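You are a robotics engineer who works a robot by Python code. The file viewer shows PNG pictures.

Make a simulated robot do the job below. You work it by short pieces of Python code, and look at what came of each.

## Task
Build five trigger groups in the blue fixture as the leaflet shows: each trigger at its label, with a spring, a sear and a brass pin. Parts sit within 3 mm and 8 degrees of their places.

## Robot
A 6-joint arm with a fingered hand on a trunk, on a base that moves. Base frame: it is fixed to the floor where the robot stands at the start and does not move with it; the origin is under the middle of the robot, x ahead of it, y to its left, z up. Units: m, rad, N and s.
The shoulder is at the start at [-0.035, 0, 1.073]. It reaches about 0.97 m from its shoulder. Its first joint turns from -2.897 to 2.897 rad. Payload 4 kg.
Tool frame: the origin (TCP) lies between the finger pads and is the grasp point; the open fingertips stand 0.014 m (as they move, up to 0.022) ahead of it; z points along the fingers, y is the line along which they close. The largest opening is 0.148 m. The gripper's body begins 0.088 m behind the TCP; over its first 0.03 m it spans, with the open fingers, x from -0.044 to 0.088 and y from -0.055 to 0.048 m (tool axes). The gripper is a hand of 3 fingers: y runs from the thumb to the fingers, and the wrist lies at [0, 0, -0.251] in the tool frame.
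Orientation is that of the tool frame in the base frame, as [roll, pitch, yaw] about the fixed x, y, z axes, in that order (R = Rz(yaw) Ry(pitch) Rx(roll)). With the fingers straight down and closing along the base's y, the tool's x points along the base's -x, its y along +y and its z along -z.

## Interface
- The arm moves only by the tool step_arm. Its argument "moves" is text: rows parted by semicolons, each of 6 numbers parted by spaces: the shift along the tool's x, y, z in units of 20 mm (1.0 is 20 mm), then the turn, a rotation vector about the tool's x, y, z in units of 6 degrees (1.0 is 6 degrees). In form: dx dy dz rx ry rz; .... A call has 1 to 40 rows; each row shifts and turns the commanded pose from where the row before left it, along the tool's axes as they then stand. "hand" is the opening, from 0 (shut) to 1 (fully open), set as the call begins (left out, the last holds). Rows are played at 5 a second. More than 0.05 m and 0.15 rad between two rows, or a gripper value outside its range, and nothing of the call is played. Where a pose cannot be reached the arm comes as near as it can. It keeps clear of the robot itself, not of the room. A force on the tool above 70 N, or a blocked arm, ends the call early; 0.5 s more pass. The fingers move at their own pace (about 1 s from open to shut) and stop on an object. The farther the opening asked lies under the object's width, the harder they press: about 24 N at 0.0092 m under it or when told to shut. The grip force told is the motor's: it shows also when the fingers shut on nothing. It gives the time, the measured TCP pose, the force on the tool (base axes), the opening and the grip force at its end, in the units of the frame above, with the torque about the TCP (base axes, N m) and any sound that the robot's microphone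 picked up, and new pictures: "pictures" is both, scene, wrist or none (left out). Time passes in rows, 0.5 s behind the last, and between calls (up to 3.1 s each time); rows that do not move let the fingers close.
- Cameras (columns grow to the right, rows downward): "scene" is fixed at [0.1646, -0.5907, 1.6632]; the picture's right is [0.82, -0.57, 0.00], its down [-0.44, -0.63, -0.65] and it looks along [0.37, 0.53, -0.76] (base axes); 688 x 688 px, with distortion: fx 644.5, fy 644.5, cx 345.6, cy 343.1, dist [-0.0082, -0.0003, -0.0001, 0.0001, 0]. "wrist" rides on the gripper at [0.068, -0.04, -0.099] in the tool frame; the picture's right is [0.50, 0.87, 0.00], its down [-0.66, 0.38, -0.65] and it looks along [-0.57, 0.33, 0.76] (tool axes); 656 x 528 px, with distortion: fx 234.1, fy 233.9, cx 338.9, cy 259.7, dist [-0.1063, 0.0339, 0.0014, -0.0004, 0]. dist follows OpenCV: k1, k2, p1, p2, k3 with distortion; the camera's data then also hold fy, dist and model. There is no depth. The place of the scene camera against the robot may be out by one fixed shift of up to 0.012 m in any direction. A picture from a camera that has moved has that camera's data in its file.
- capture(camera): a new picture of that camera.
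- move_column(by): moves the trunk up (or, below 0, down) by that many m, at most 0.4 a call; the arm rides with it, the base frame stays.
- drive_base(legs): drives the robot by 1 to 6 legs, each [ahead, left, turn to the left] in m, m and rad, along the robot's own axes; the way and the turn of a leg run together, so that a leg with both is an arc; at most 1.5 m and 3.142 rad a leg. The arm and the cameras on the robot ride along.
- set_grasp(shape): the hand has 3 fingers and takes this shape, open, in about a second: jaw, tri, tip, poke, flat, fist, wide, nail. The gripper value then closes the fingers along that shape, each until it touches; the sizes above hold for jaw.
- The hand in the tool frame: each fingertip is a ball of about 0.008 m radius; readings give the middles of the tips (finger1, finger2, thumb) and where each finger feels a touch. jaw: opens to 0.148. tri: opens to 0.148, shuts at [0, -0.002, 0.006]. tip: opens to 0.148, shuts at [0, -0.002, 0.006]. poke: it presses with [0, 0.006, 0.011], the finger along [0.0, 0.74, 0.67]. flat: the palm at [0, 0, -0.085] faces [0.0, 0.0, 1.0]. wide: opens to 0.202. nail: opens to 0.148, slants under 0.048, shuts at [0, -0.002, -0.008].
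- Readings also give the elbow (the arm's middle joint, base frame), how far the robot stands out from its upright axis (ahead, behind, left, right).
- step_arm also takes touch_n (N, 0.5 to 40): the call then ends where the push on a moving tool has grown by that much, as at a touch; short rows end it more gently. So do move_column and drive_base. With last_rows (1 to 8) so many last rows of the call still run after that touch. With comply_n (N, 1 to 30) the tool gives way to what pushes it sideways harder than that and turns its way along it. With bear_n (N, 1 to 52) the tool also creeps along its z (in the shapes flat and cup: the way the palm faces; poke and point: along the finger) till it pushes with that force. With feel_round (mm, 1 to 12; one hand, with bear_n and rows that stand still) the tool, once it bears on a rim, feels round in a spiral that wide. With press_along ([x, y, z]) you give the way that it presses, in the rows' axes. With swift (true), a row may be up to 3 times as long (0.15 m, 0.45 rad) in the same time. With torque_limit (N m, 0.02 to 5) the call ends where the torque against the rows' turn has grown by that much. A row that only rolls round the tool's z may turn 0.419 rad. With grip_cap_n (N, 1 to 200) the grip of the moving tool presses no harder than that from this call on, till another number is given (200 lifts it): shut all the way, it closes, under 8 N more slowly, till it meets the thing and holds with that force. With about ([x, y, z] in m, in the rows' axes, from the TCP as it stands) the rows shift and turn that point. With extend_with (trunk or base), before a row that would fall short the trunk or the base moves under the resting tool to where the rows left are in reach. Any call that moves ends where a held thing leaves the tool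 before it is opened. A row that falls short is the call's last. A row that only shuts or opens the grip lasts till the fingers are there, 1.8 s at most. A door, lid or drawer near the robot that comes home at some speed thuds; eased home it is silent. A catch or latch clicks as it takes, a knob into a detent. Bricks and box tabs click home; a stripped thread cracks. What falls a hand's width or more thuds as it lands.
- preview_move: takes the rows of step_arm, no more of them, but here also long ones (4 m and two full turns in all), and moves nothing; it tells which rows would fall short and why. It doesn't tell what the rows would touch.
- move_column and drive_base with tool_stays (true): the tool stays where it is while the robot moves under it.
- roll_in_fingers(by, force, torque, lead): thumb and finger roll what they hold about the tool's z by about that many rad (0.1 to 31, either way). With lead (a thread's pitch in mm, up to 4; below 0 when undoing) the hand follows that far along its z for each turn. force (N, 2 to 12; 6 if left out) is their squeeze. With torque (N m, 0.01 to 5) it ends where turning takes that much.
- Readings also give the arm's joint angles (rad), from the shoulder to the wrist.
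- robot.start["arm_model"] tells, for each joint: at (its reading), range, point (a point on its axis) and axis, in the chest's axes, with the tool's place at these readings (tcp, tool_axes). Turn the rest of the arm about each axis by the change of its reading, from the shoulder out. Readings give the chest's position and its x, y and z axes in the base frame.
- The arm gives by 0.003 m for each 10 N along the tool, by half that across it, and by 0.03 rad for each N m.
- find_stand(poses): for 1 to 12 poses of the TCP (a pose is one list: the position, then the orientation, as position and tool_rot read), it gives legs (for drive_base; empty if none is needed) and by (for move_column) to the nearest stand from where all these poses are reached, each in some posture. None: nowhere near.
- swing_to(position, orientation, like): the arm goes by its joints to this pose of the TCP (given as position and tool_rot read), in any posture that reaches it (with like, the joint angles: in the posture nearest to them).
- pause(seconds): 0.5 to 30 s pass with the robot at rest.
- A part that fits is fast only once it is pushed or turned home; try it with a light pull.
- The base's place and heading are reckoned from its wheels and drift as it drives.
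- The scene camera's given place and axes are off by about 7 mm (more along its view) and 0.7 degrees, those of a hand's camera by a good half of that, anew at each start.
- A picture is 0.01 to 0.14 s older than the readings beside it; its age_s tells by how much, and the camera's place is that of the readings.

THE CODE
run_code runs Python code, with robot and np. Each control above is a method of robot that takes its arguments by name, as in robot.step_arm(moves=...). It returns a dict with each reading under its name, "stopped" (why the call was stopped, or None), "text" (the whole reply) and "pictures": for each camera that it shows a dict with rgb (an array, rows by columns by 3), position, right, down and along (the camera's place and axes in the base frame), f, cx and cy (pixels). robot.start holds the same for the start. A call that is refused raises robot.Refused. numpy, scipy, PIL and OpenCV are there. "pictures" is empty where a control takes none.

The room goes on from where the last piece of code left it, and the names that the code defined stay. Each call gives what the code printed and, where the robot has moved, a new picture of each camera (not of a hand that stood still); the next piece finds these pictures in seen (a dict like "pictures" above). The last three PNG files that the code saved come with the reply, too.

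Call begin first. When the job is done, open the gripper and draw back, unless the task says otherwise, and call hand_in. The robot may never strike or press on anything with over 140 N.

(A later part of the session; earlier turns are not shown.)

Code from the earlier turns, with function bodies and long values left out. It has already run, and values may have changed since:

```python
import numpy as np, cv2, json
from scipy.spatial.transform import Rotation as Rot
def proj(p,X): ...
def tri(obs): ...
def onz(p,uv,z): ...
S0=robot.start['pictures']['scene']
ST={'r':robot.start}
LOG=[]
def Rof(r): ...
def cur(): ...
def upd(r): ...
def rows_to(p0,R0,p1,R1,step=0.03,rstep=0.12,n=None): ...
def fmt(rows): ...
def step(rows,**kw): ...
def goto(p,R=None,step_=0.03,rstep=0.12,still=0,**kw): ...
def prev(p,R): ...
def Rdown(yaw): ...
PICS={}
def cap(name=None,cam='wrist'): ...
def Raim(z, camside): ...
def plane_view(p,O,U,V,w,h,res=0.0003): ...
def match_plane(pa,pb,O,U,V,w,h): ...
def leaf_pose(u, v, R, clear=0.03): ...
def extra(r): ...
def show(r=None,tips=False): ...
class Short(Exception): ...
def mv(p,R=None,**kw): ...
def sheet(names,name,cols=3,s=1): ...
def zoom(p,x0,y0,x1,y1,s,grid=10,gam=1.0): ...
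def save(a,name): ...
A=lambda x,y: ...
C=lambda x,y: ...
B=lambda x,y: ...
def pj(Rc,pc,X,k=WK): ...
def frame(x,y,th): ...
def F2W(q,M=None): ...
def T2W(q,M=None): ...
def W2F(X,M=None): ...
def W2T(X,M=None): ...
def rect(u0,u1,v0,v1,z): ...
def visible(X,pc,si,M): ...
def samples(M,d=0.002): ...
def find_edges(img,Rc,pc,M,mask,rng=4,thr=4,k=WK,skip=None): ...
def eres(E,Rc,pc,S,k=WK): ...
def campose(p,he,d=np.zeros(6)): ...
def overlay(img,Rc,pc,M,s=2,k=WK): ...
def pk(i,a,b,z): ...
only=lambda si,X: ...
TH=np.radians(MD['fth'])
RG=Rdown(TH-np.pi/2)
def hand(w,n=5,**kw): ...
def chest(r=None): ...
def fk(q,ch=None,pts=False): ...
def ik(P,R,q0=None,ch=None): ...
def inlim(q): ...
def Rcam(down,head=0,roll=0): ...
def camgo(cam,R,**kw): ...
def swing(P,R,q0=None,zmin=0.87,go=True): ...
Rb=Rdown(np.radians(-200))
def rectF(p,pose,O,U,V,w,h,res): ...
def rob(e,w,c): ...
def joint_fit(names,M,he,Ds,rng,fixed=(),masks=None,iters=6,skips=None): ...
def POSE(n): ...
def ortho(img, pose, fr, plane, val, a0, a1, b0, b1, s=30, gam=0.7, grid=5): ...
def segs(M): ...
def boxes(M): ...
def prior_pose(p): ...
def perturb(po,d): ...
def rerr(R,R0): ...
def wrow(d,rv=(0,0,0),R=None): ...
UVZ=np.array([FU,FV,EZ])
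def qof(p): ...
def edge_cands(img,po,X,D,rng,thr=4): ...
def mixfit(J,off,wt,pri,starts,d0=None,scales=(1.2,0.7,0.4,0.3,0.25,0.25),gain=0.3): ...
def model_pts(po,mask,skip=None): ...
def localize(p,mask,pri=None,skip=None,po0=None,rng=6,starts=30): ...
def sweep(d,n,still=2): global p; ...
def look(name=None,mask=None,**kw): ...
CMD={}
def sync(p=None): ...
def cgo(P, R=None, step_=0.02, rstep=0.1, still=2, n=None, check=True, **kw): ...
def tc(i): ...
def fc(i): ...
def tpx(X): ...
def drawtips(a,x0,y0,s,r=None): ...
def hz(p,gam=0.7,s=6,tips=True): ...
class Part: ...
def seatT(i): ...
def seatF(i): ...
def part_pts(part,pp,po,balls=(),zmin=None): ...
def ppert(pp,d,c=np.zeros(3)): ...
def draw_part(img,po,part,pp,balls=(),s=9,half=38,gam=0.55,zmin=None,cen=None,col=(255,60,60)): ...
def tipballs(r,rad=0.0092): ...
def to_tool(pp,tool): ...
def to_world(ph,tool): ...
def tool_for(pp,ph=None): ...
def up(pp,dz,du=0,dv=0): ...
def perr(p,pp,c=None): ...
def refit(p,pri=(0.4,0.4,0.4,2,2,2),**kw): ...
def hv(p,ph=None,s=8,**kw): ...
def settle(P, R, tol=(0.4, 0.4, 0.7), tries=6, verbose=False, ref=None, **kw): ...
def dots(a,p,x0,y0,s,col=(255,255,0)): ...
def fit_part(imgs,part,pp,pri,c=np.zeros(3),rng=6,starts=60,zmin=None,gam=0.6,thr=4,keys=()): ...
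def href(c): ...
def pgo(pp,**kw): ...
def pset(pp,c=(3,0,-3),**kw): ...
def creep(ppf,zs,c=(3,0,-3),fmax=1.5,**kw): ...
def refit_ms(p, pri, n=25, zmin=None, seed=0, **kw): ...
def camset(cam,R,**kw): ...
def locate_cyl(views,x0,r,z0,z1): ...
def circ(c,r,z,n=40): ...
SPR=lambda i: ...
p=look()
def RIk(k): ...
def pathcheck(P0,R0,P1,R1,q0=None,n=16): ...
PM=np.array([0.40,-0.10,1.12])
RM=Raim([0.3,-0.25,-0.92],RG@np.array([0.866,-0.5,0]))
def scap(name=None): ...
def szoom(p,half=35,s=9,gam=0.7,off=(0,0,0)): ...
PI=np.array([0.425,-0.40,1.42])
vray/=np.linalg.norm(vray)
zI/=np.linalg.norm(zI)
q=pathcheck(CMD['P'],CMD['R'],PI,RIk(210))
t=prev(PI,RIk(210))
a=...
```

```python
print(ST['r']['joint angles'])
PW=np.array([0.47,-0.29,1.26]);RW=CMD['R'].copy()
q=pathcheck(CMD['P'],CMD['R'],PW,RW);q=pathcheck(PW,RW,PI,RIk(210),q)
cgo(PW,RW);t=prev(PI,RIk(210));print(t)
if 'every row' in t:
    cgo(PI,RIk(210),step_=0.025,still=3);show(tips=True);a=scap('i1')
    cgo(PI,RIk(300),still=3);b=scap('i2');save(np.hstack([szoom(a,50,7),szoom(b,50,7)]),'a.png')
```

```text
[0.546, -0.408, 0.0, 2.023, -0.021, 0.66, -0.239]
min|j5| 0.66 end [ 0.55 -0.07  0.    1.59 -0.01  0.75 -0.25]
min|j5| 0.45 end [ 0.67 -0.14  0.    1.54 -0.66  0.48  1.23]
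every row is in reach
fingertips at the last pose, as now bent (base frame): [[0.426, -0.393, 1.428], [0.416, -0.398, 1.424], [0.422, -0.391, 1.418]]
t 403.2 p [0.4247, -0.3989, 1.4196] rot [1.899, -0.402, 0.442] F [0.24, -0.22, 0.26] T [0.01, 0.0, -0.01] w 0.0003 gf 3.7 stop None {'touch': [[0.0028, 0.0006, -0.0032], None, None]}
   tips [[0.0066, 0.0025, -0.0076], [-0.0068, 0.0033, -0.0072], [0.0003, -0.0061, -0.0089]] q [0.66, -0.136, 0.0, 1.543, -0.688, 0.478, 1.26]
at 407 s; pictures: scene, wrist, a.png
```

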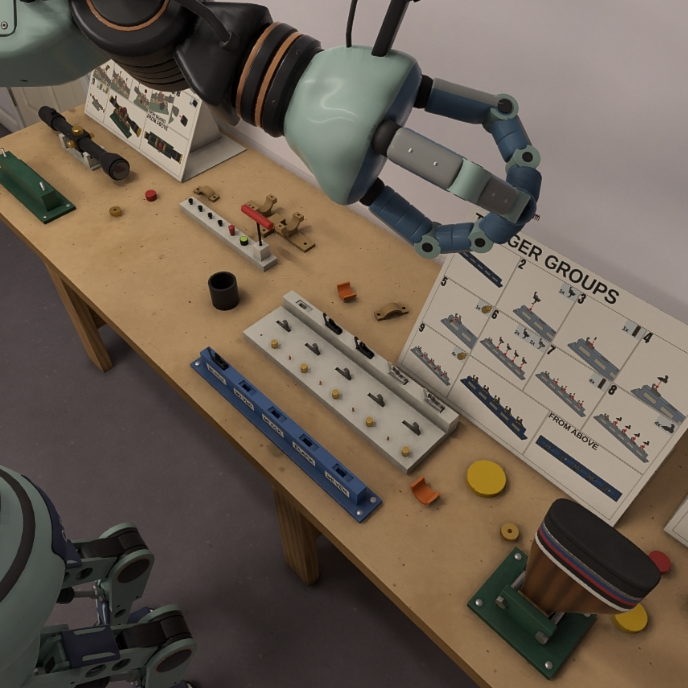

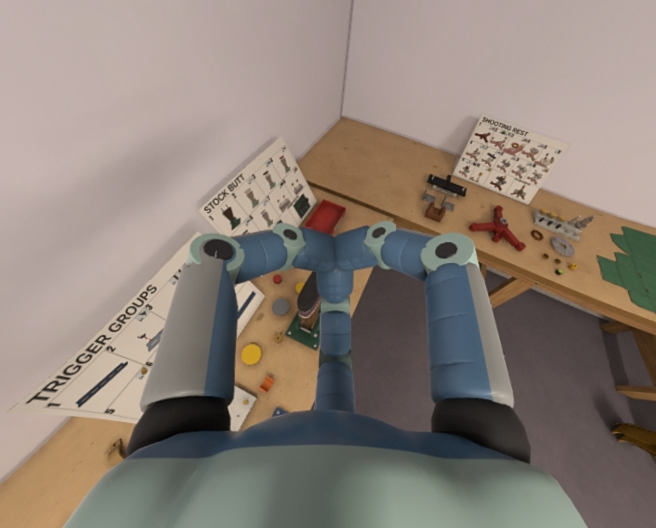

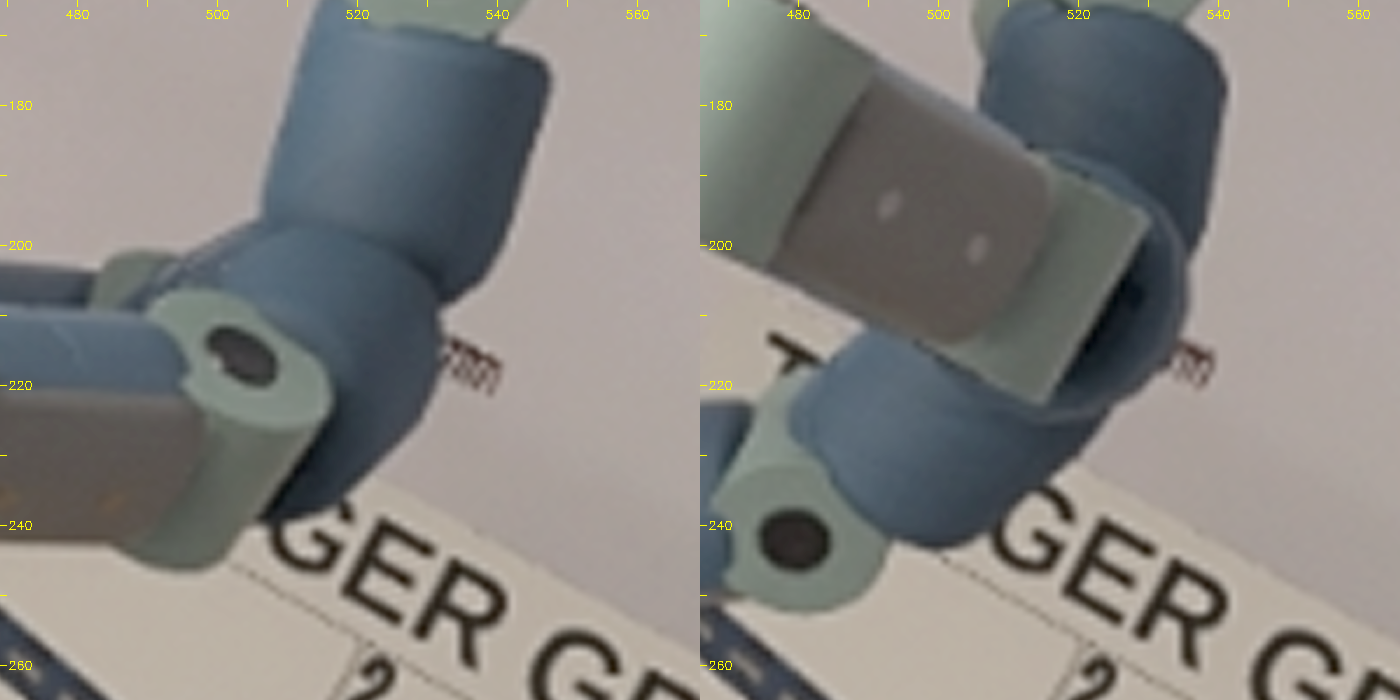

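```python
cgo(PI,RIk(210),still=1);cgo(PI,RIk(120),still=3);scap('i3');cgo(PI,RIk(30),still=3);scap('i4')
ims=[]
ref=cv2.cvtColor(PICS['i1']['rgb'],cv2.COLOR_RGB2GRAY).astype(np.float32)
for n in ('i4','i3','i1','i2'):
    q=PICS[n];g=cv2.cvtColor(q['rgb'],cv2.COLOR_RGB2GRAY).astype(np.float32)
    w=np.eye(2,3,dtype=np.float32);_,w=cv2.findTransformECC(ref[10:110,130:240],g[10:110,130:240],w,cv2.MOTION_TRANSLATION)
    P_,R_=q['tcp'];ax=proj(q,[PI,PI+0.006*zI]);print(n,w[:,2],ax.round(1),q['r']['joint angles'])
    a=zoom(q,520,203,550,233,15,gam=0.9,grid=5)
    cv2.line(a,tuple(((ax[0]-[520,203])*15).astype(int)),tuple(((ax[1]-[520,203])*15).astype(int)),(0,255,0),1);ims.append(a)
save(np.hstack(ims),'a.png')
```

```text
i4 [-0.4481 -1.371 ] [[520.7 215.1]
 [529.6 219.8]] [0.663, -0.136, 0.0, 1.536, -0.667, 0.482, -1.904]
i3 [-0.2315 -2.1405] [[520.7 215.1]
 [529.6 219.8]] [0.661, -0.134, 0.0, 1.534, -0.667, 0.485, -0.333]
i1 [ 0. -0.] [[520.7 215.1]
 [529.6 219.8]] [0.66, -0.136, 0.0, 1.543, -0.688, 0.478, 1.26]
i2 [-0.7999 -1.1245] [[520.7 215.1]
 [529.6 219.8]] [0.66, -0.138, 0.0, 1.539, -0.681, 0.482, 2.822]
at 419 s; pictures: scene, wrist, a.png
```

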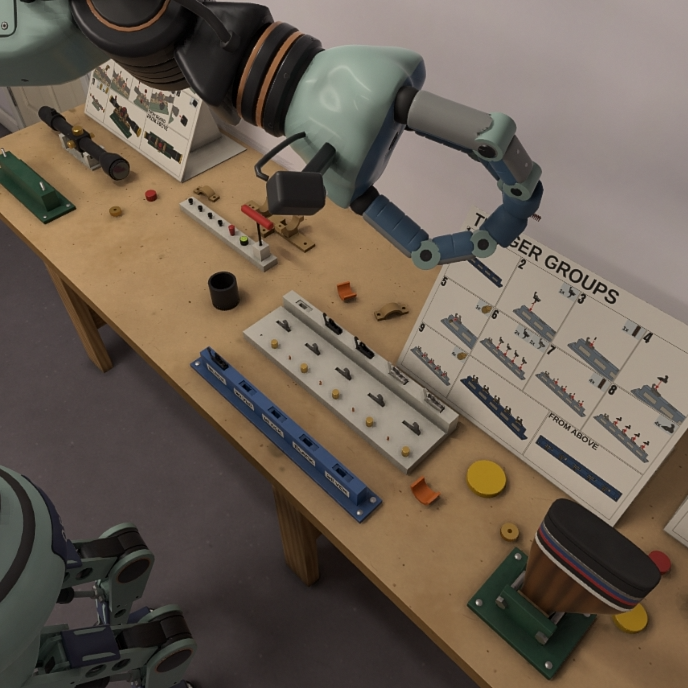

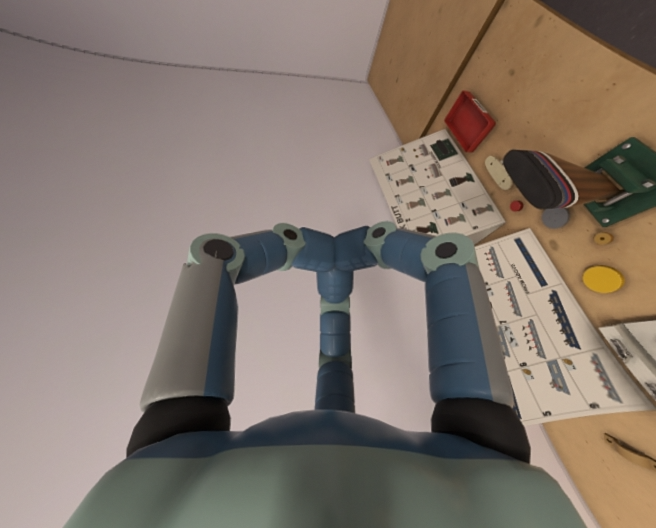

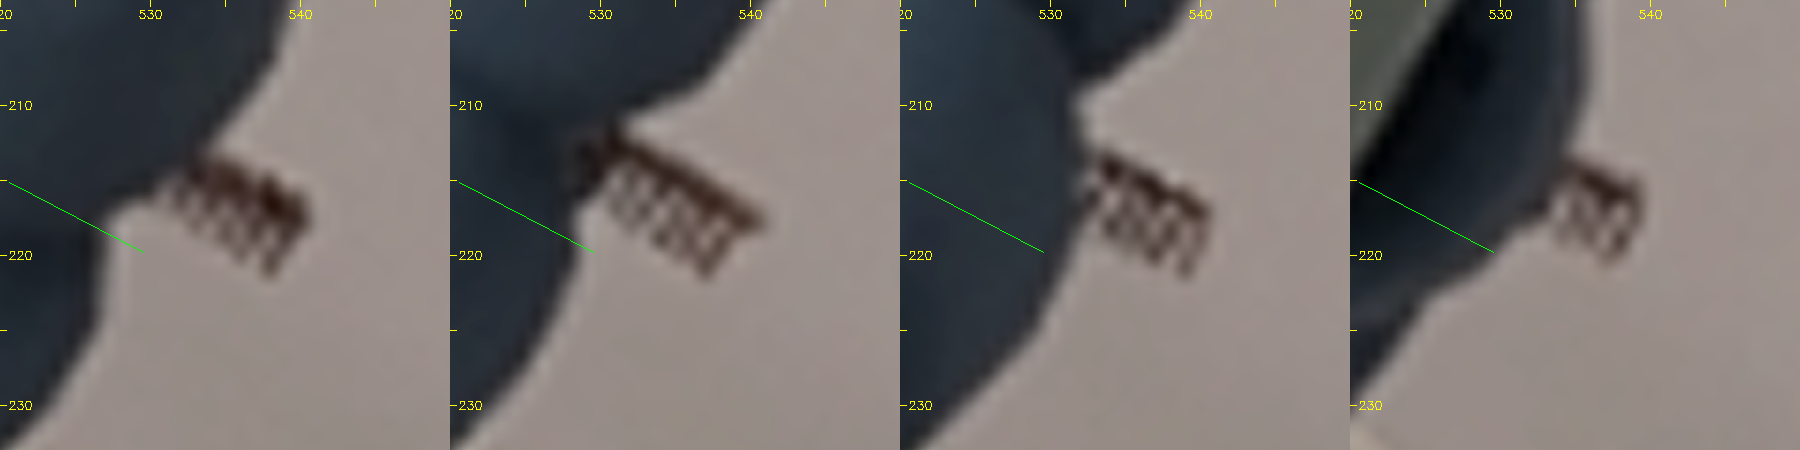

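```python
RS=Rdown(TH-np.pi/2-np.pi/6)
cgo(PI,RIk(120),still=0);cgo(PI,RIk(210),still=0);cgo(PW,RW,step_=0.025,still=0);cgo(np.array([0.45,-0.08,1.02]),RS,step_=0.025,still=0)
SEAT=np.array([fc(0)+5.0,0.1])
cgo(F2W((*SEAT,885)),RS,step_=0.025);sync()
p,e=settle(F2W((*SEAT,856)),RS,tol=(0.6,0.6,1.5),step_=0.008);a=zoom(p,295,170,375,280,7,gam=0.55)
p,e=settle(F2W((*SEAT,839)),RS,tol=(0.4,0.4,0.8),step_=0.003,verbose=True,touch_n=2.5);show(tips=True);print(p['q'])
save(np.hstack([a,zoom(p,295,170,375,280,7,gam=0.55)]),'a.png')
```

```text
e [ 0.76  0.04 -0.23] [ 3.9 -2.4 -0.2] 0.88 [-0.16, -0.32, 0.1]
  e [ 0.84  0.1  -0.21] [ 4.  -2.4 -0. ] 0.88 [-0.21, -0.3, 0.1]
  e [0.1  0.86 1.04] [ 2.5 -2.1 -0.3] 0.88 [-0.17, 0.09, -0.09]
  e [-0.43  0.12 -0.31] [ 4.5 -1.1  1. ] 0.87 [-0.15, -0.55, -0.42]
  e [-0.4   0.11 -0.29] [ 4.4 -1.1  1. ] 0.87 [0.22, 0.17, 0.17]
  e [-0.41  0.12 -0.31] [ 4.5 -1.1  1. ] 0.88 [0.42, -0.3, -0.04]
t 442.5 p [0.3718, 0.073, 0.8383] rot [3.138, -0.001, 1.224] F [0.42, -0.3, -0.04] T [0.01, 0.01, 0.05] w 0.0003 gf 4.0 stop None 
   tips [[0.0066, 0.0025, -0.0076], [-0.0068, 0.0033, -0.0072], [0.0003, -0.0061, -0.0089]] q [-0.185, 0.356, 0.0, 2.136, -0.072, 0.48, 0.592]
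{'n': 470, 'inl': 0.88, 'd': [-0.3, -0.4, -1.4, 0.7, -0.4, 0.0], 'sd': [0.09, 0.14, 0.22]}
at 443 s; pictures: scene, wrist, a.png
```

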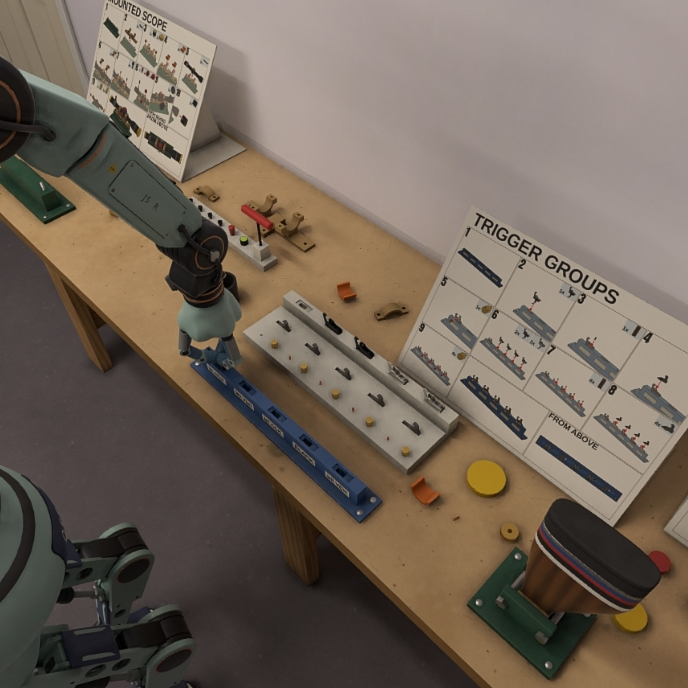

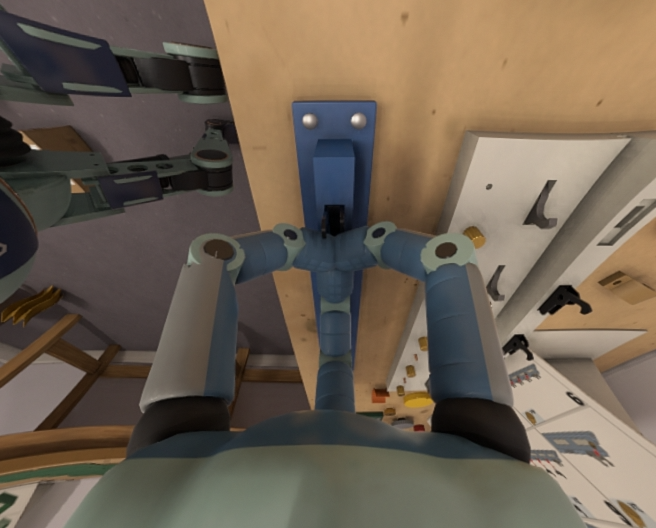

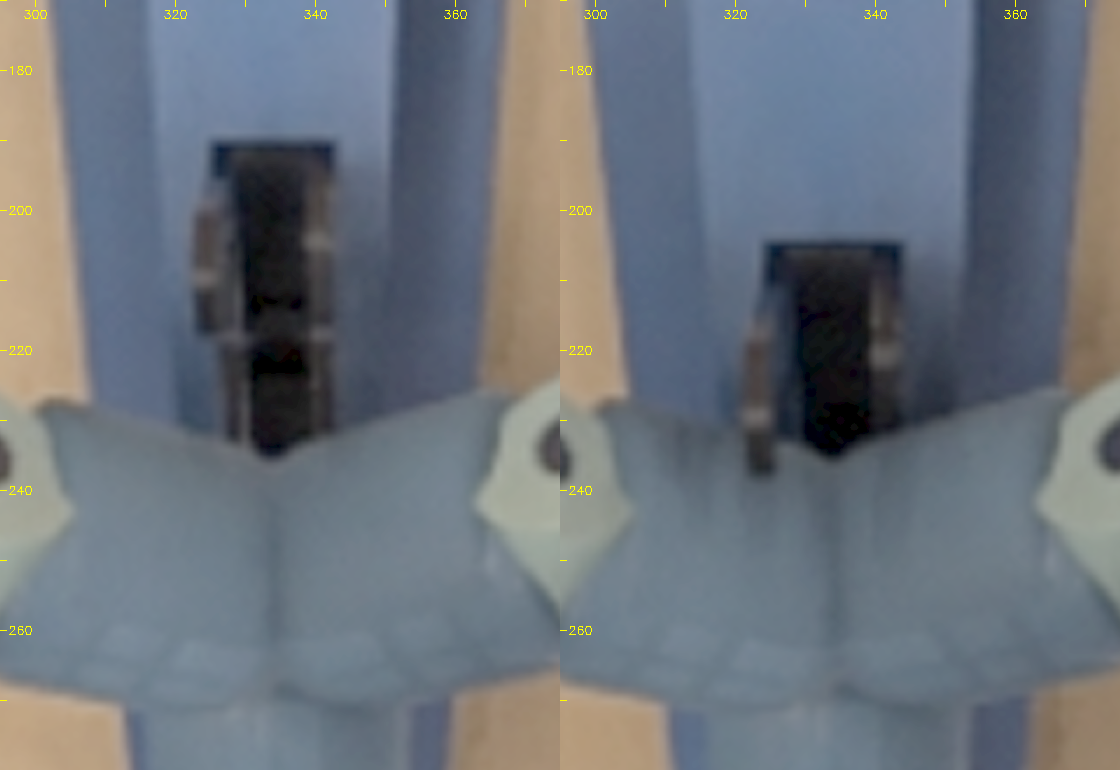

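```python
sc=seen['scene']
save(np.hstack([zoom(PICS['i4'],430,495,480,540,10,gam=0.8),zoom(sc,430,495,480,540,10,gam=0.8)]),'a.png')
print(W2F(onz(sc,(456,518),0.780)))
for l in LOG[-22:]: print(l['clock'],l['position'],l['width'],l['gripper_force'],l['fingertips'],extra(l))
```

```text
[301.3969  82.9176 780.    ]
392.9 [0.4629, 0.0934, 0.8999] 0.0003 3.2 [[0.0066, 0.0025, -0.0076], [-0.0068, 0.0033, -0.0072], [0.0003, -0.0061, -0.0089]] {'touch': [[0.003, 0.0001, -0.003], [-0.0025, 0.0012, -0.0032], [0.002, -0.0007, -0.0029]]}
396.2 [0.4008, -0.1047, 1.121] 0.0003 3.2 [[0.0066, 0.0025, -0.0076], [-0.0068, 0.0033, -0.0072], [0.0003, -0.0061, -0.0089]] {}
398.1 [0.3582, -0.2234, 1.2282] 0.0003 4.1 [[0.0066, 0.0025, -0.0076], [-0.0068, 0.0033, -0.0072], [0.0003, -0.0061, -0.0089]] {'out of reach, approached as far as the arm can': "row 7 (row 7: the arm would meet the robot's body; short by 0.006 m and 0.017 rad)"}
400.2 [0.4684, -0.288, 1.2589] 0.0003 4.2 [[0.0066, 0.0025, -0.0076], [-0.0068, 0.0033, -0.0072], [0.0003, -0.0061, -0.0089]] {'touch': [[0.0023, 0.0002, -0.003], None, None]}
403.2 [0.4247, -0.3989, 1.4196] 0.0003 3.7 [[0.0066, 0.0025, -0.0076], [-0.0068, 0.0033, -0.0072], [0.0003, -0.0061, -0.0089]] {'touch': [[0.0028, 0.0006, -0.0032], None, None]}
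407.1 [0.4235, -0.3978, 1.4196] 0.0003 3.6 [[0.0066, 0.0025, -0.0076], [-0.0068, 0.0033, -0.0072], [0.0003, -0.0061, -0.0089]] {'touch': [[0.003, 0.0004, -0.0034], [-0.002, 0.0015, -0.0037], None]}
410.9 [0.4243, -0.3983, 1.4201] 0.0003 3.9 [[0.0066, 0.0025, -0.0076], [-0.0068, 0.0033, -0.0072], [0.0003, -0.0061, -0.0089]] {}
414.7 [0.4245, -0.3979, 1.4201] 0.0003 4.2 [[0.0066, 0.0025, -0.0076], [-0.0068, 0.0033, -0.0072], [0.0003, -0.0061, -0.0089]] {}
418.7 [0.4245, -0.3979, 1.4202] 0.0003 3.8 [[0.0066, 0.0025, -0.0076], [-0.0068, 0.0033, -0.0072], [0.0003, -0.0061, -0.0089]] {}
422.4 [0.4245, -0.3978, 1.42] 0.0003 4.4 [[0.0066, 0.0025, -0.0076], [-0.0068, 0.0033, -0.0072], [0.0003, -0.0061, -0.0089]] {}
426.1 [0.4252, -0.3974, 1.42] 0.0003 4.5 [[0.0066, 0.0025, -0.0076], [-0.0068, 0.0033, -0.0072], [0.0003, -0.0061, -0.0089]] {}
428.9 [0.4691, -0.2869, 1.2593] 0.0003 4.1 [[0.0066, 0.0025, -0.0076], [-0.0068, 0.0033, -0.0072], [0.0003, -0.0061, -0.0089]] {'heard': 'thud'}
432.4 [0.4475, -0.0771, 1.021] 0.0003 4.1 [[0.0066, 0.0025, -0.0076], [-0.0068, 0.0033, -0.0072], [0.0003, -0.0061, -0.0089]] {}
434.7 [0.3716, 0.0782, 0.8853] 0.0003 4.2 [[0.0066, 0.0025, -0.0076], [-0.0068, 0.0033, -0.0072], [0.0003, -0.0061, -0.0089]] {}
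435.9 [0.3748, 0.0727, 0.8557] 0.0003 3.8 [[0.0066, 0.0025, -0.0076], [-0.0068, 0.0033, -0.0072], [0.0003, -0.0061, -0.0089]] {}
436.7 [0.3734, 0.0738, 0.8552] 0.0003 3.5 [[0.0066, 0.0025, -0.0076], [-0.0068, 0.0033, -0.0072], [0.0003, -0.0061, -0.0089]] {}
438.5 [0.3727, 0.0729, 0.8393] 0.0003 3.9 [[0.0066, 0.0025, -0.0076], [-0.0068, 0.0033, -0.0072], [0.0003, -0.0061, -0.0089]] {}
439.3 [0.3727, 0.0729, 0.8394] 0.0003 3.8 [[0.0066, 0.0025, -0.0076], [-0.0068, 0.0033, -0.0072], [0.0003, -0.0061, -0.0089]] {}
440.1 [0.373, 0.0747, 0.8406] 0.0003 3.6 [[0.0066, 0.0025, -0.0076], [-0.0068, 0.0033, -0.0072], [0.0003, -0.0061, -0.0089]] {}
440.9 [0.3718, 0.073, 0.8383] 0.0003 3.6 [[0.0066, 0.0025, -0.0076], [-0.0068, 0.0033, -0.0072], [0.0003, -0.0061, -0.0089]] {}
441.7 [0.3718, 0.073, 0.8383] 0.0003 4.5 [[0.0066, 0.0025, -0.0076], [-0.0068, 0.0033, -0.0072], [0.0003, -0.0061, -0.0089]] {}
442.5 [0.3718, 0.073, 0.8383] 0.0003 4.0 [[0.0066, 0.0025, -0.0076], [-0.0068, 0.0033, -0.0072], [0.0003, -0.0061, -0.0089]] {}
at 443 s; pictures: a.png
```

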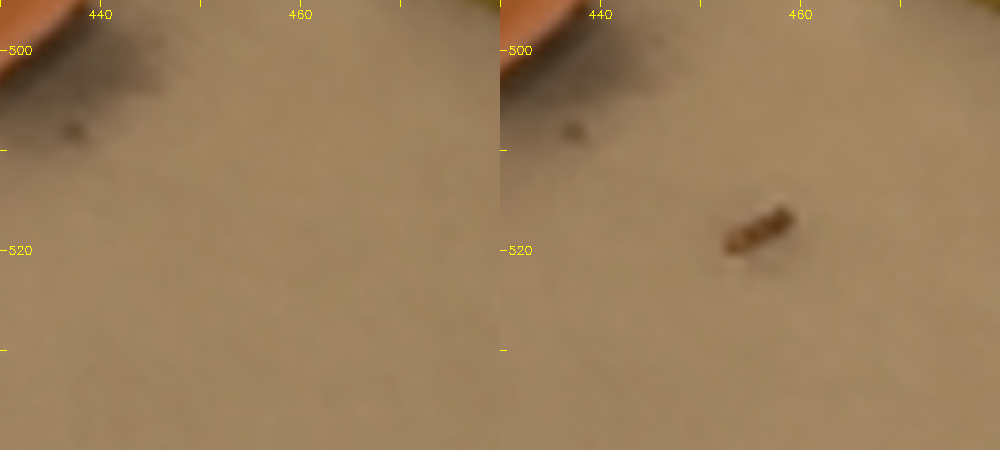

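```python
def step(rows,**kw):
    kw.setdefault('pictures','none')
    r=upd(robot.step_arm(moves=fmt(rows),**kw))
    if 'heard' in r: print('!! HEARD',r['heard'],r['clock'])
    return r
for z in (836,835,834,833,832,831):
    cgo(F2W((*SEAT,z)),RS,still=4);p=look();F=UVZ@ST['r']['mean force'];print(z,W2F(p['tool'][0]).round(2),F.round(1),ST['r'].get('touch'))
    if F[2]>1.0: break
cgo(F2W((*SEAT,860)),RS,step_=0.004);hand(0.09,4)
```

```text
836 [-138.9    -0.38  835.09] [ 0.   0.1 -0. ] None
835 [-139.05   -0.35  834.21] [-0.4  0.2  0.2] None
834 [-138.28   -0.34  833.13] [0.2 0.  0. ] None
833 [-138.93   -0.3   832.34] [0.1 0.3 0.8] None
832 [-138.69   -0.17  831.88] [0.5 0.1 0.9] None
831 [-138.52   -0.23  831.43] [ 0.8 -0.3  1.5] None
at 453 s; pictures: scene, wrist
```

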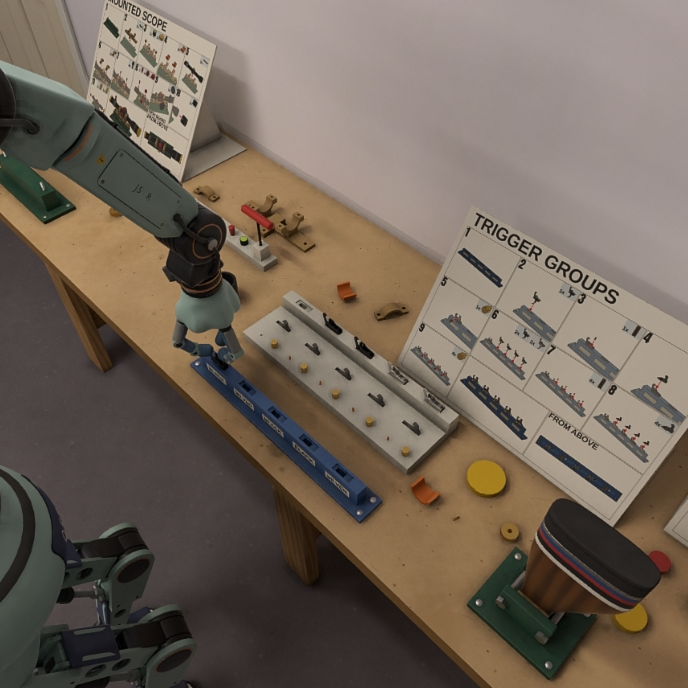

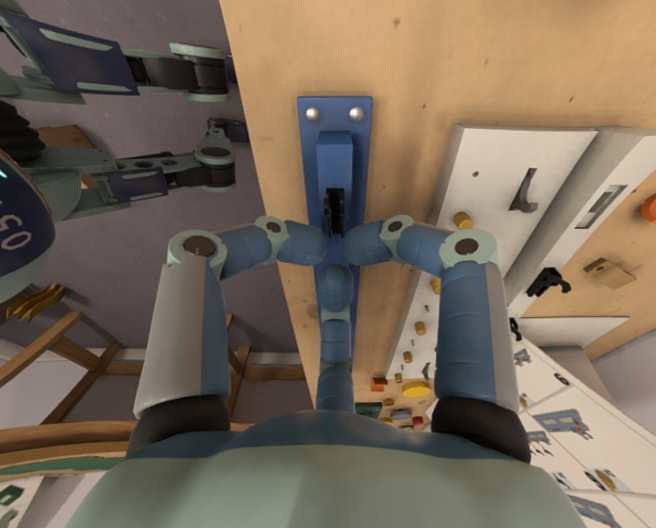

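```python
def tinfo(r=None):
    r=r or ST['r'];t=np.array(r['fingertips'])*1000;tt=r.get('touch')
    return 't %.1f r %s w %.1f gf %.1f touch %s'%(r['clock'],np.hypot(t[:,0],t[:,1]).round(1),r['width']*1000,r['gripper_force'],None if not tt else [None if x is None else np.round(np.array(x)*1000,1).tolist() for x in tt])
def spring_pre(i):
    cgo(np.r_[CMD['P'][:2],max(CMD['P'][2],0.862)],still=0)
    cgo(T2W((*SPR(i),862)),RG,still=0);hand(0.09,2);cgo(T2W((*SPR(i),812)),RG,step_=0.01);sync()
    p,e=settle(T2W((*SPR(i),799.5)),RG,tol=(0.55,0.55,1.0),step_=0.004,tries=8);print('pre',e.round(2))
    a=zoom(p,310,215,360,280,9,gam=0.7)
    for X in (T2W((*SPR(i),803.8)),T2W((*SPR(i),796.5))):
        c=(pj(*p['pose'],X[None])[0]-[310,215])*9;cv2.circle(a,(int(c[0]),int(c[1])),3,(0,255,0),-1)
    return a
a=spring_pre(1)
cgo(T2W((*SPR(1),796.6)),still=3);p=look();print(W2T(p['tool'][0]),UVZ@ST['r']['mean force'],tinfo())
save(np.hstack([a,zoom(p,310,215,360,280,9,gam=0.7)]),'a.png')
```

```text
pre [ 0.28 -0.17  0.95]
[-89.0672  18.3157 797.4578] [-0.0784 -0.2094  0.65  ] t 459.1 r [13.1 14.9 13.7] w 12.7 gf 0.0 touch None
at 459 s; pictures: scene, wrist, a.png
```

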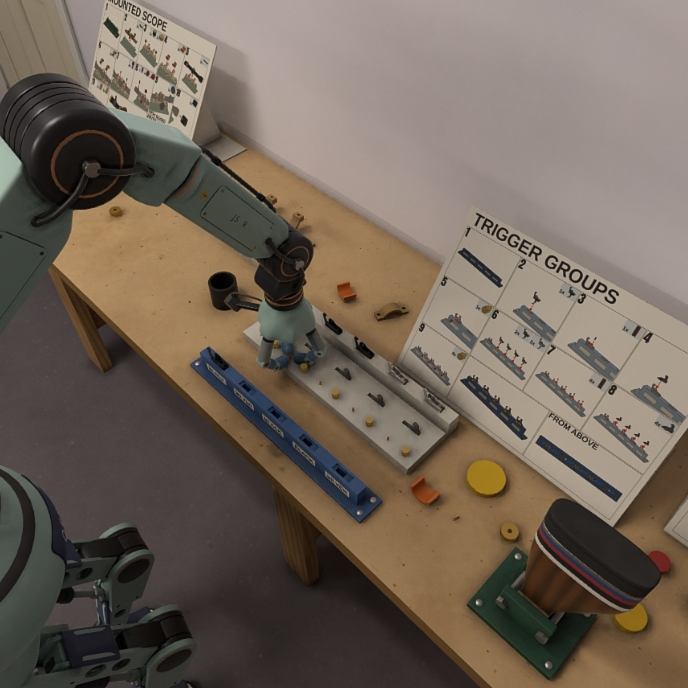

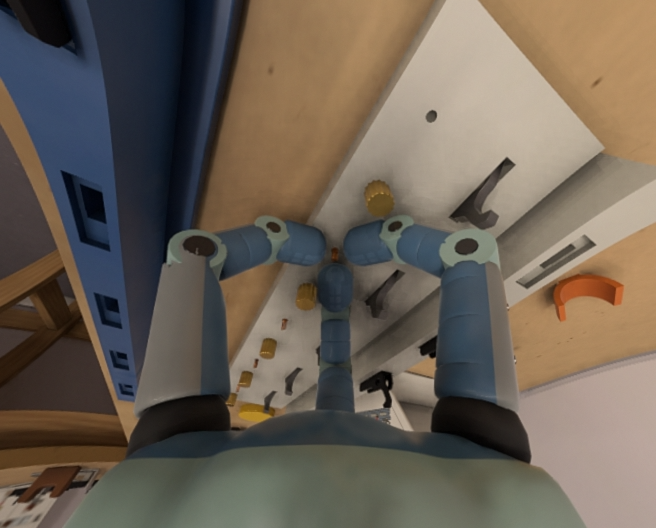

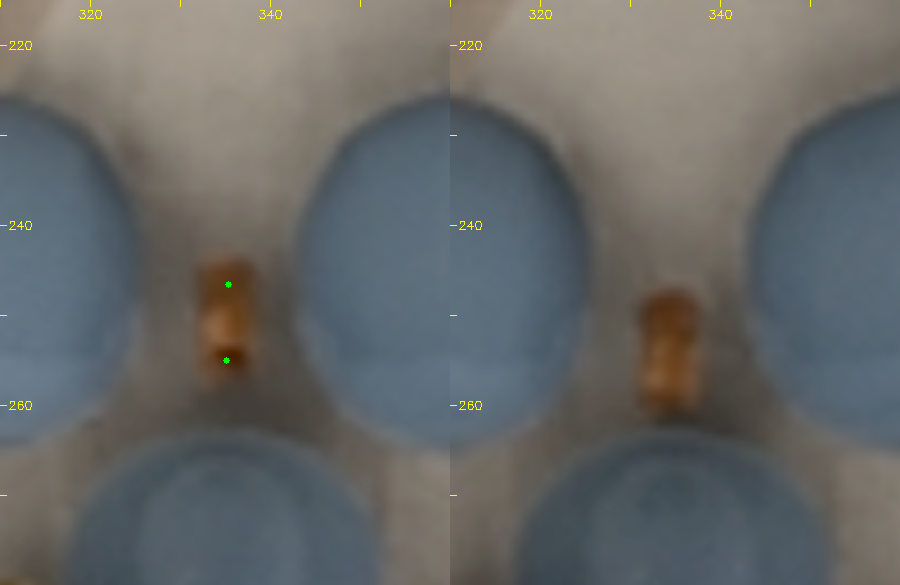

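```python
r=hand(0.0,2,grip_cap_n=2);print(tinfo())
r=step([[0]*6]*2);print(tinfo())
cgo(T2W((*SPR(1),799.7)),still=1);print(tinfo(),W2T(look()['tool'][0]))
for i in range(8): step([[0]*6]*3);print(tinfo())
```

```text
t 460.2 r [7.8 8.3 7. ] w 0.5 gf 2.1 touch [[2.0, 2.0, -7.4], [-1.9, 1.9, -8.1], [-0.2, -1.1, -6.3]]
t 460.7 r [7.5 8.1 8.5] w 1.5 gf 1.6 touch [[1.8, 1.0, -8.1], [-1.2, 2.2, -7.7], [-0.5, -0.5, -7.3]]
t 461.2 r [7.5 8.1 8.5] w 1.5 gf 2.2 touch [[2.1, 0.8, -7.1], [-1.6, 2.5, -7.9], [0.1, -0.3, -7.5]] [-89.0123  18.2736 800.4099]
t 461.9 r [7.5 8.1 8.5] w 1.5 gf 2.0 touch [[1.9, 0.9, -8.4], [-0.3, 2.2, -8.1], [0.0, -1.0, -7.1]]
t 462.6 r [7.5 8.1 8.5] w 1.5 gf 1.8 touch [[2.0, 1.1, -8.0], [-1.2, 1.2, -8.2], [0.3, -1.3, -7.0]]
t 463.3 r [7.5 8.1 8.5] w 1.5 gf 1.9 touch [[1.9, 1.0, -8.7], [-1.0, 1.2, -8.3], [0.0, -1.0, -7.3]]
t 464.0 r [7.5 8.1 8.5] w 1.5 gf 2.0 touch [[1.6, 1.8, -8.0], [-1.1, 1.5, -7.8], [0.1, -0.4, -6.7]]
t 464.7 r [7.5 9.3 8.5] w 1.5 gf 1.9 touch [[0.8, 1.3, -7.5], [-1.9, 1.8, -8.0], [0.5, -1.5, -7.5]]
t 465.4 r [7.5 9.3 8.5] w 1.5 gf 1.5 touch [[1.2, 1.0, -7.5], [-1.8, 2.1, -7.3], [-0.7, -0.6, -7.8]]
t 466.1 r [7.5 9.3 8.5] w 1.5 gf 2.0 touch [[0.6, 1.2, -8.3], [-2.3, 2.1, -7.5], [-0.6, -0.6, -9.0]]
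t 466.8 r [7.5 9.3 8.5] w 1.5 gf 2.0 touch [[0.9, 1.0, -8.4], [-1.7, 2.6, -8.7], [0.0, -0.8, -7.5]]
at 467 s; pictures: scene, wrist
```

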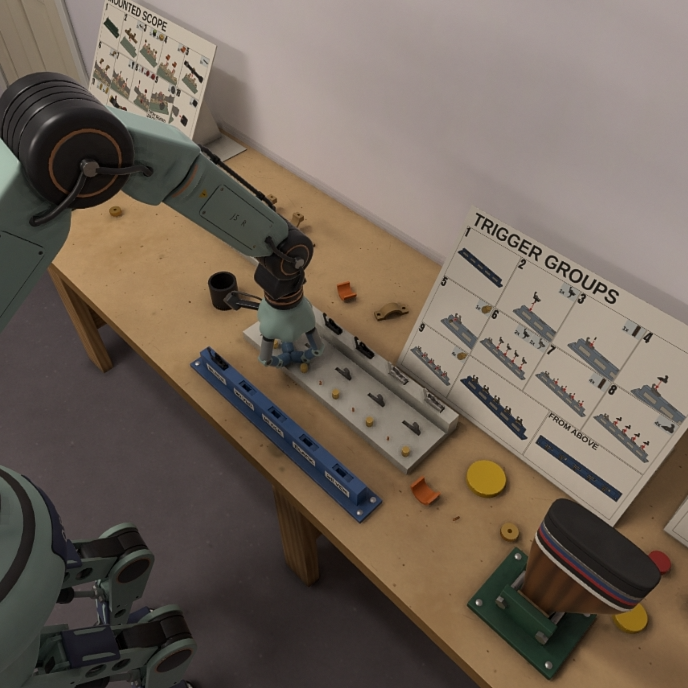

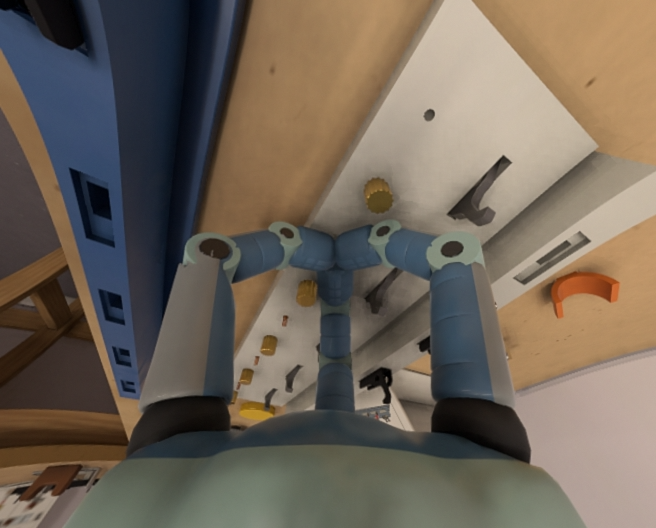

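```python
def held3(r=None,n=2):
    tt=(r or ST['r']).get('touch') or [];return sum(x is not None for x in tt)>=n
def spring_carry(i,seat):
    cgo(CMD['P']+[0,0,0.012],step_=0.003,still=0);print(tinfo());assert held3()
    cgo(np.r_[CMD['P'][:2],0.858],step_=0.012,still=0)
    cgo(F2W((*seat,858)),RS,step_=0.02,still=1);print(tinfo());assert held3()
    p,e=settle(F2W((*seat,838)),RS,tol=(0.6,0.6,1.2),step_=0.005,tries=4);print(e.round(2))
    p,e=settle(F2W((*seat,833.2)),RS,tol=(0.42,0.42,0.7),step_=0.002,tries=8,verbose=True);print(tinfo())
    return p
p=spring_carry(1,SEAT)
```

```text
t 468.2 r [7.5 9.3 8.5] w 1.5 gf 1.8 touch [[0.7, 0.2, -7.7], [-1.7, 2.0, -8.4], [-0.4, -1.9, -7.9]]
t 471.0 r [7.5 9.3 8.5] w 1.5 gf 2.0 touch [[0.3, 0.3, -7.7], [-2.6, 1.6, -7.8], [0.7, -1.1, -7.7]]
[-0.28  0.36  1.17]
  e [-0.85  0.38  0.55] [ 2.3  4.7 -2.4] 0.89 [0.21, 0.22, -0.19]
  e [-0.02 -0.27  0.71] [ 2.4  5.8 -1.9] 0.9 [0.31, 0.33, -0.42]
  e [0.51 0.43 0.64] [ 1.7  4.9 -2.8] 0.88 [0.27, 0.45, -0.05]
  e [-0.13 -0.3  -0.42] [ 2.2  4.4 -2.5] 0.88 [0.16, -0.02, -0.53]
t 476.4 r [8.5 9.3 8.5] w 1.5 gf 2.1 touch [[1.0, 1.8, -7.9], [-2.3, 2.1, -7.5], [0.1, -2.1, -7.5]]
at 476 s; pictures: scene, wrist
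```

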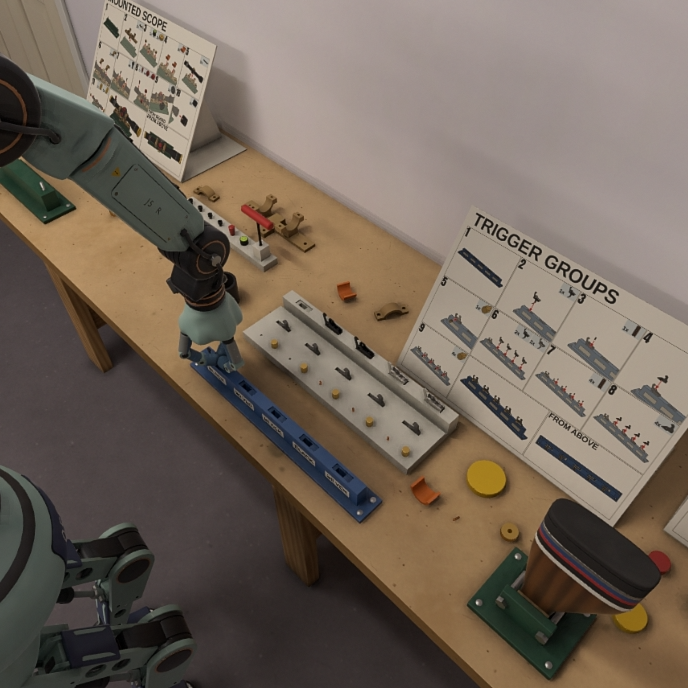

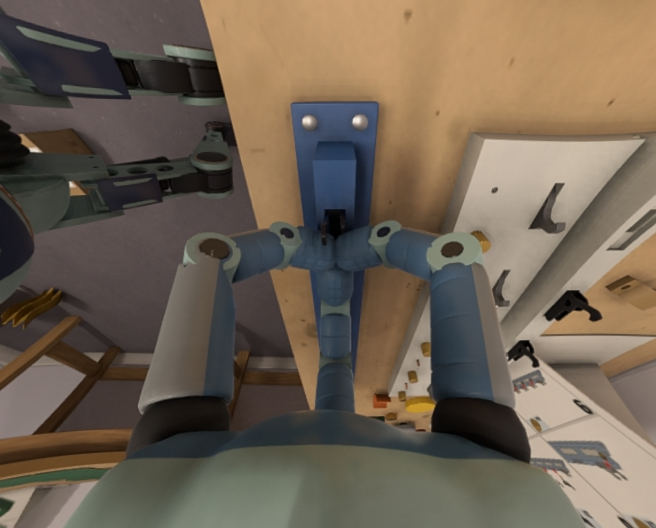

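```python
a=zoom(p,305,200,365,280,8,gam=0.55)
hand(0.05,3);p=look();print(tinfo(),W2F(p['tool'][0]));b=zoom(p,305,200,365,280,8,gam=0.55)
cgo(F2W((*SEAT,846)),RS,step_=0.003);hand(0.16,3);p=look();c=zoom(p,305,200,365,280,8,gam=0.55)
save(np.hstack([a,b,c]),'a.png')
```

```text
t 477.6 r [12.2 11.6 11.1] w 7.3 gf 0.0 touch None [-139.1872   -0.1949  832.831 ]
at 480 s; pictures: scene, wrist, a.png
```

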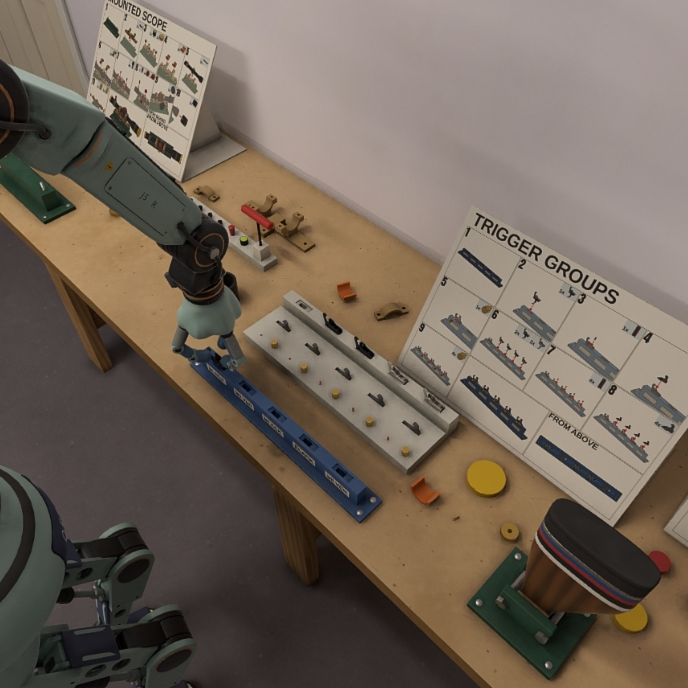

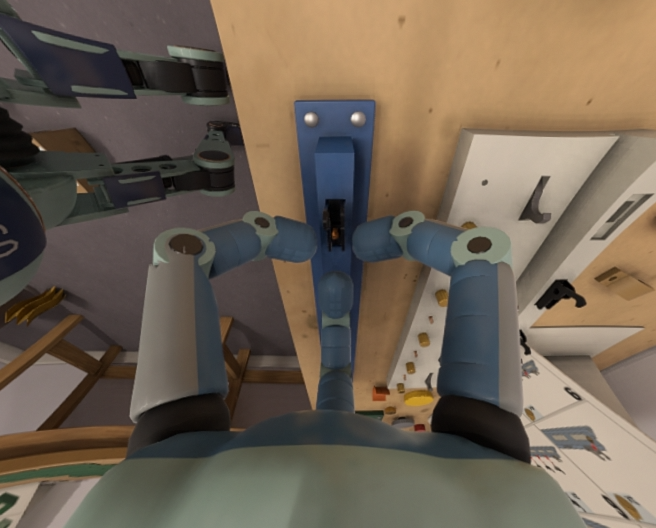

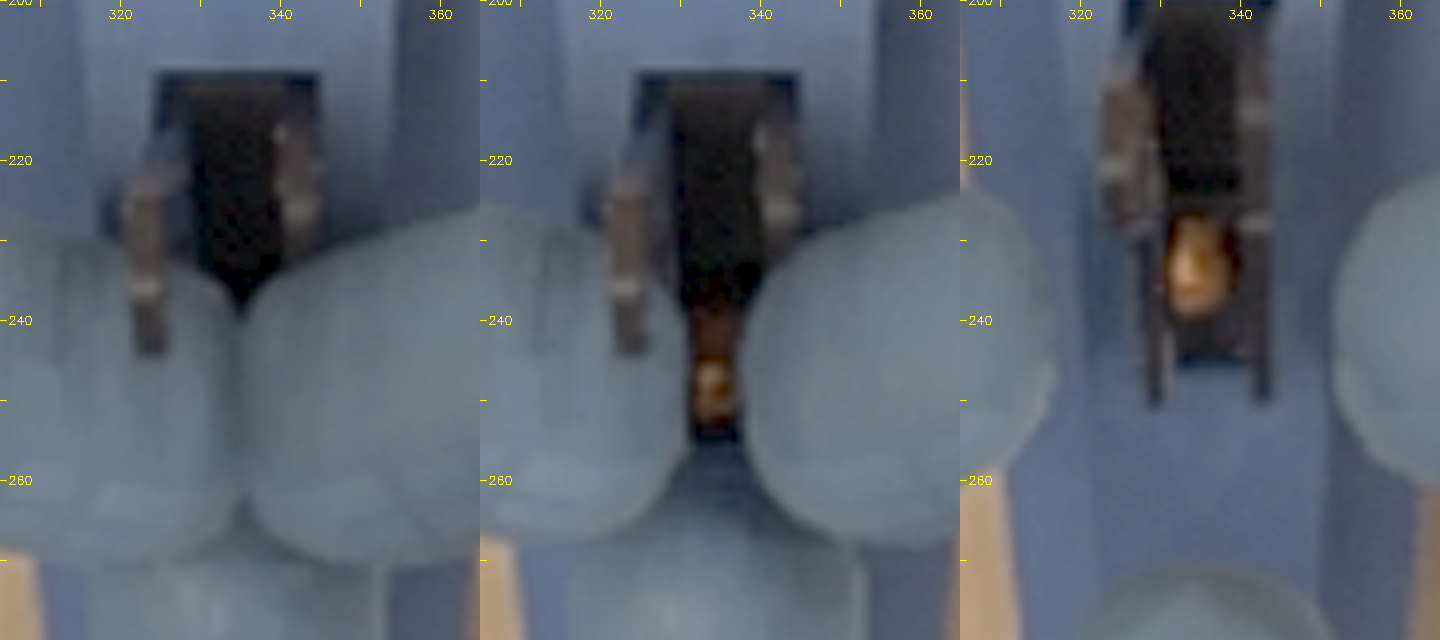

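```python
def topview(i,name,du=5,dv=0):
    cgo(np.r_[CMD['P'][:2],0.885],still=0,step_=0.01);hand(0.04,1)
    cgo(F2W((fc(i),-40,890)),Rdown(np.radians(-140)),still=0);camset(F2W((fc(i)+du,dv,980)),Rb,still=0)
    camset(F2W((fc(i)+du,dv,905)),Rb,step_=0.012,still=3);return look(name)
def topback(i):
    cgo(np.r_[CMD['P'][:2],0.885],step_=0.012,still=0);cgo(F2W((fc(i),-20,890)),Rdown(np.radians(-140)),still=0);cgo(F2W((fc(i),20,890)),RG,still=0)
p=topview(0,'k4');camset(F2W((-115,0,905)),Rb,step_=0.01,still=3);look('k5')
save(np.vstack([ortho(PICS['k4']['rgb'],PICS['k4']['pose'],F2W,'z',831,-166,-120,-7,7,30,0.5),ortho(PICS['k5']['rgb'],PICS['k5']['pose'],F2W,'z',831,-166,-120,-7,7,30,0.5)]),'a.png')
print(W2F(PICS['k4']['pose'][1]),W2F(PICS['k5']['pose'][1]))
topback(0)
```

```text
[-138.2053    0.6406  905.062 ] [-114.7076    0.6083  904.8043]
at 498 s; pictures: scene, wrist, a.png
```

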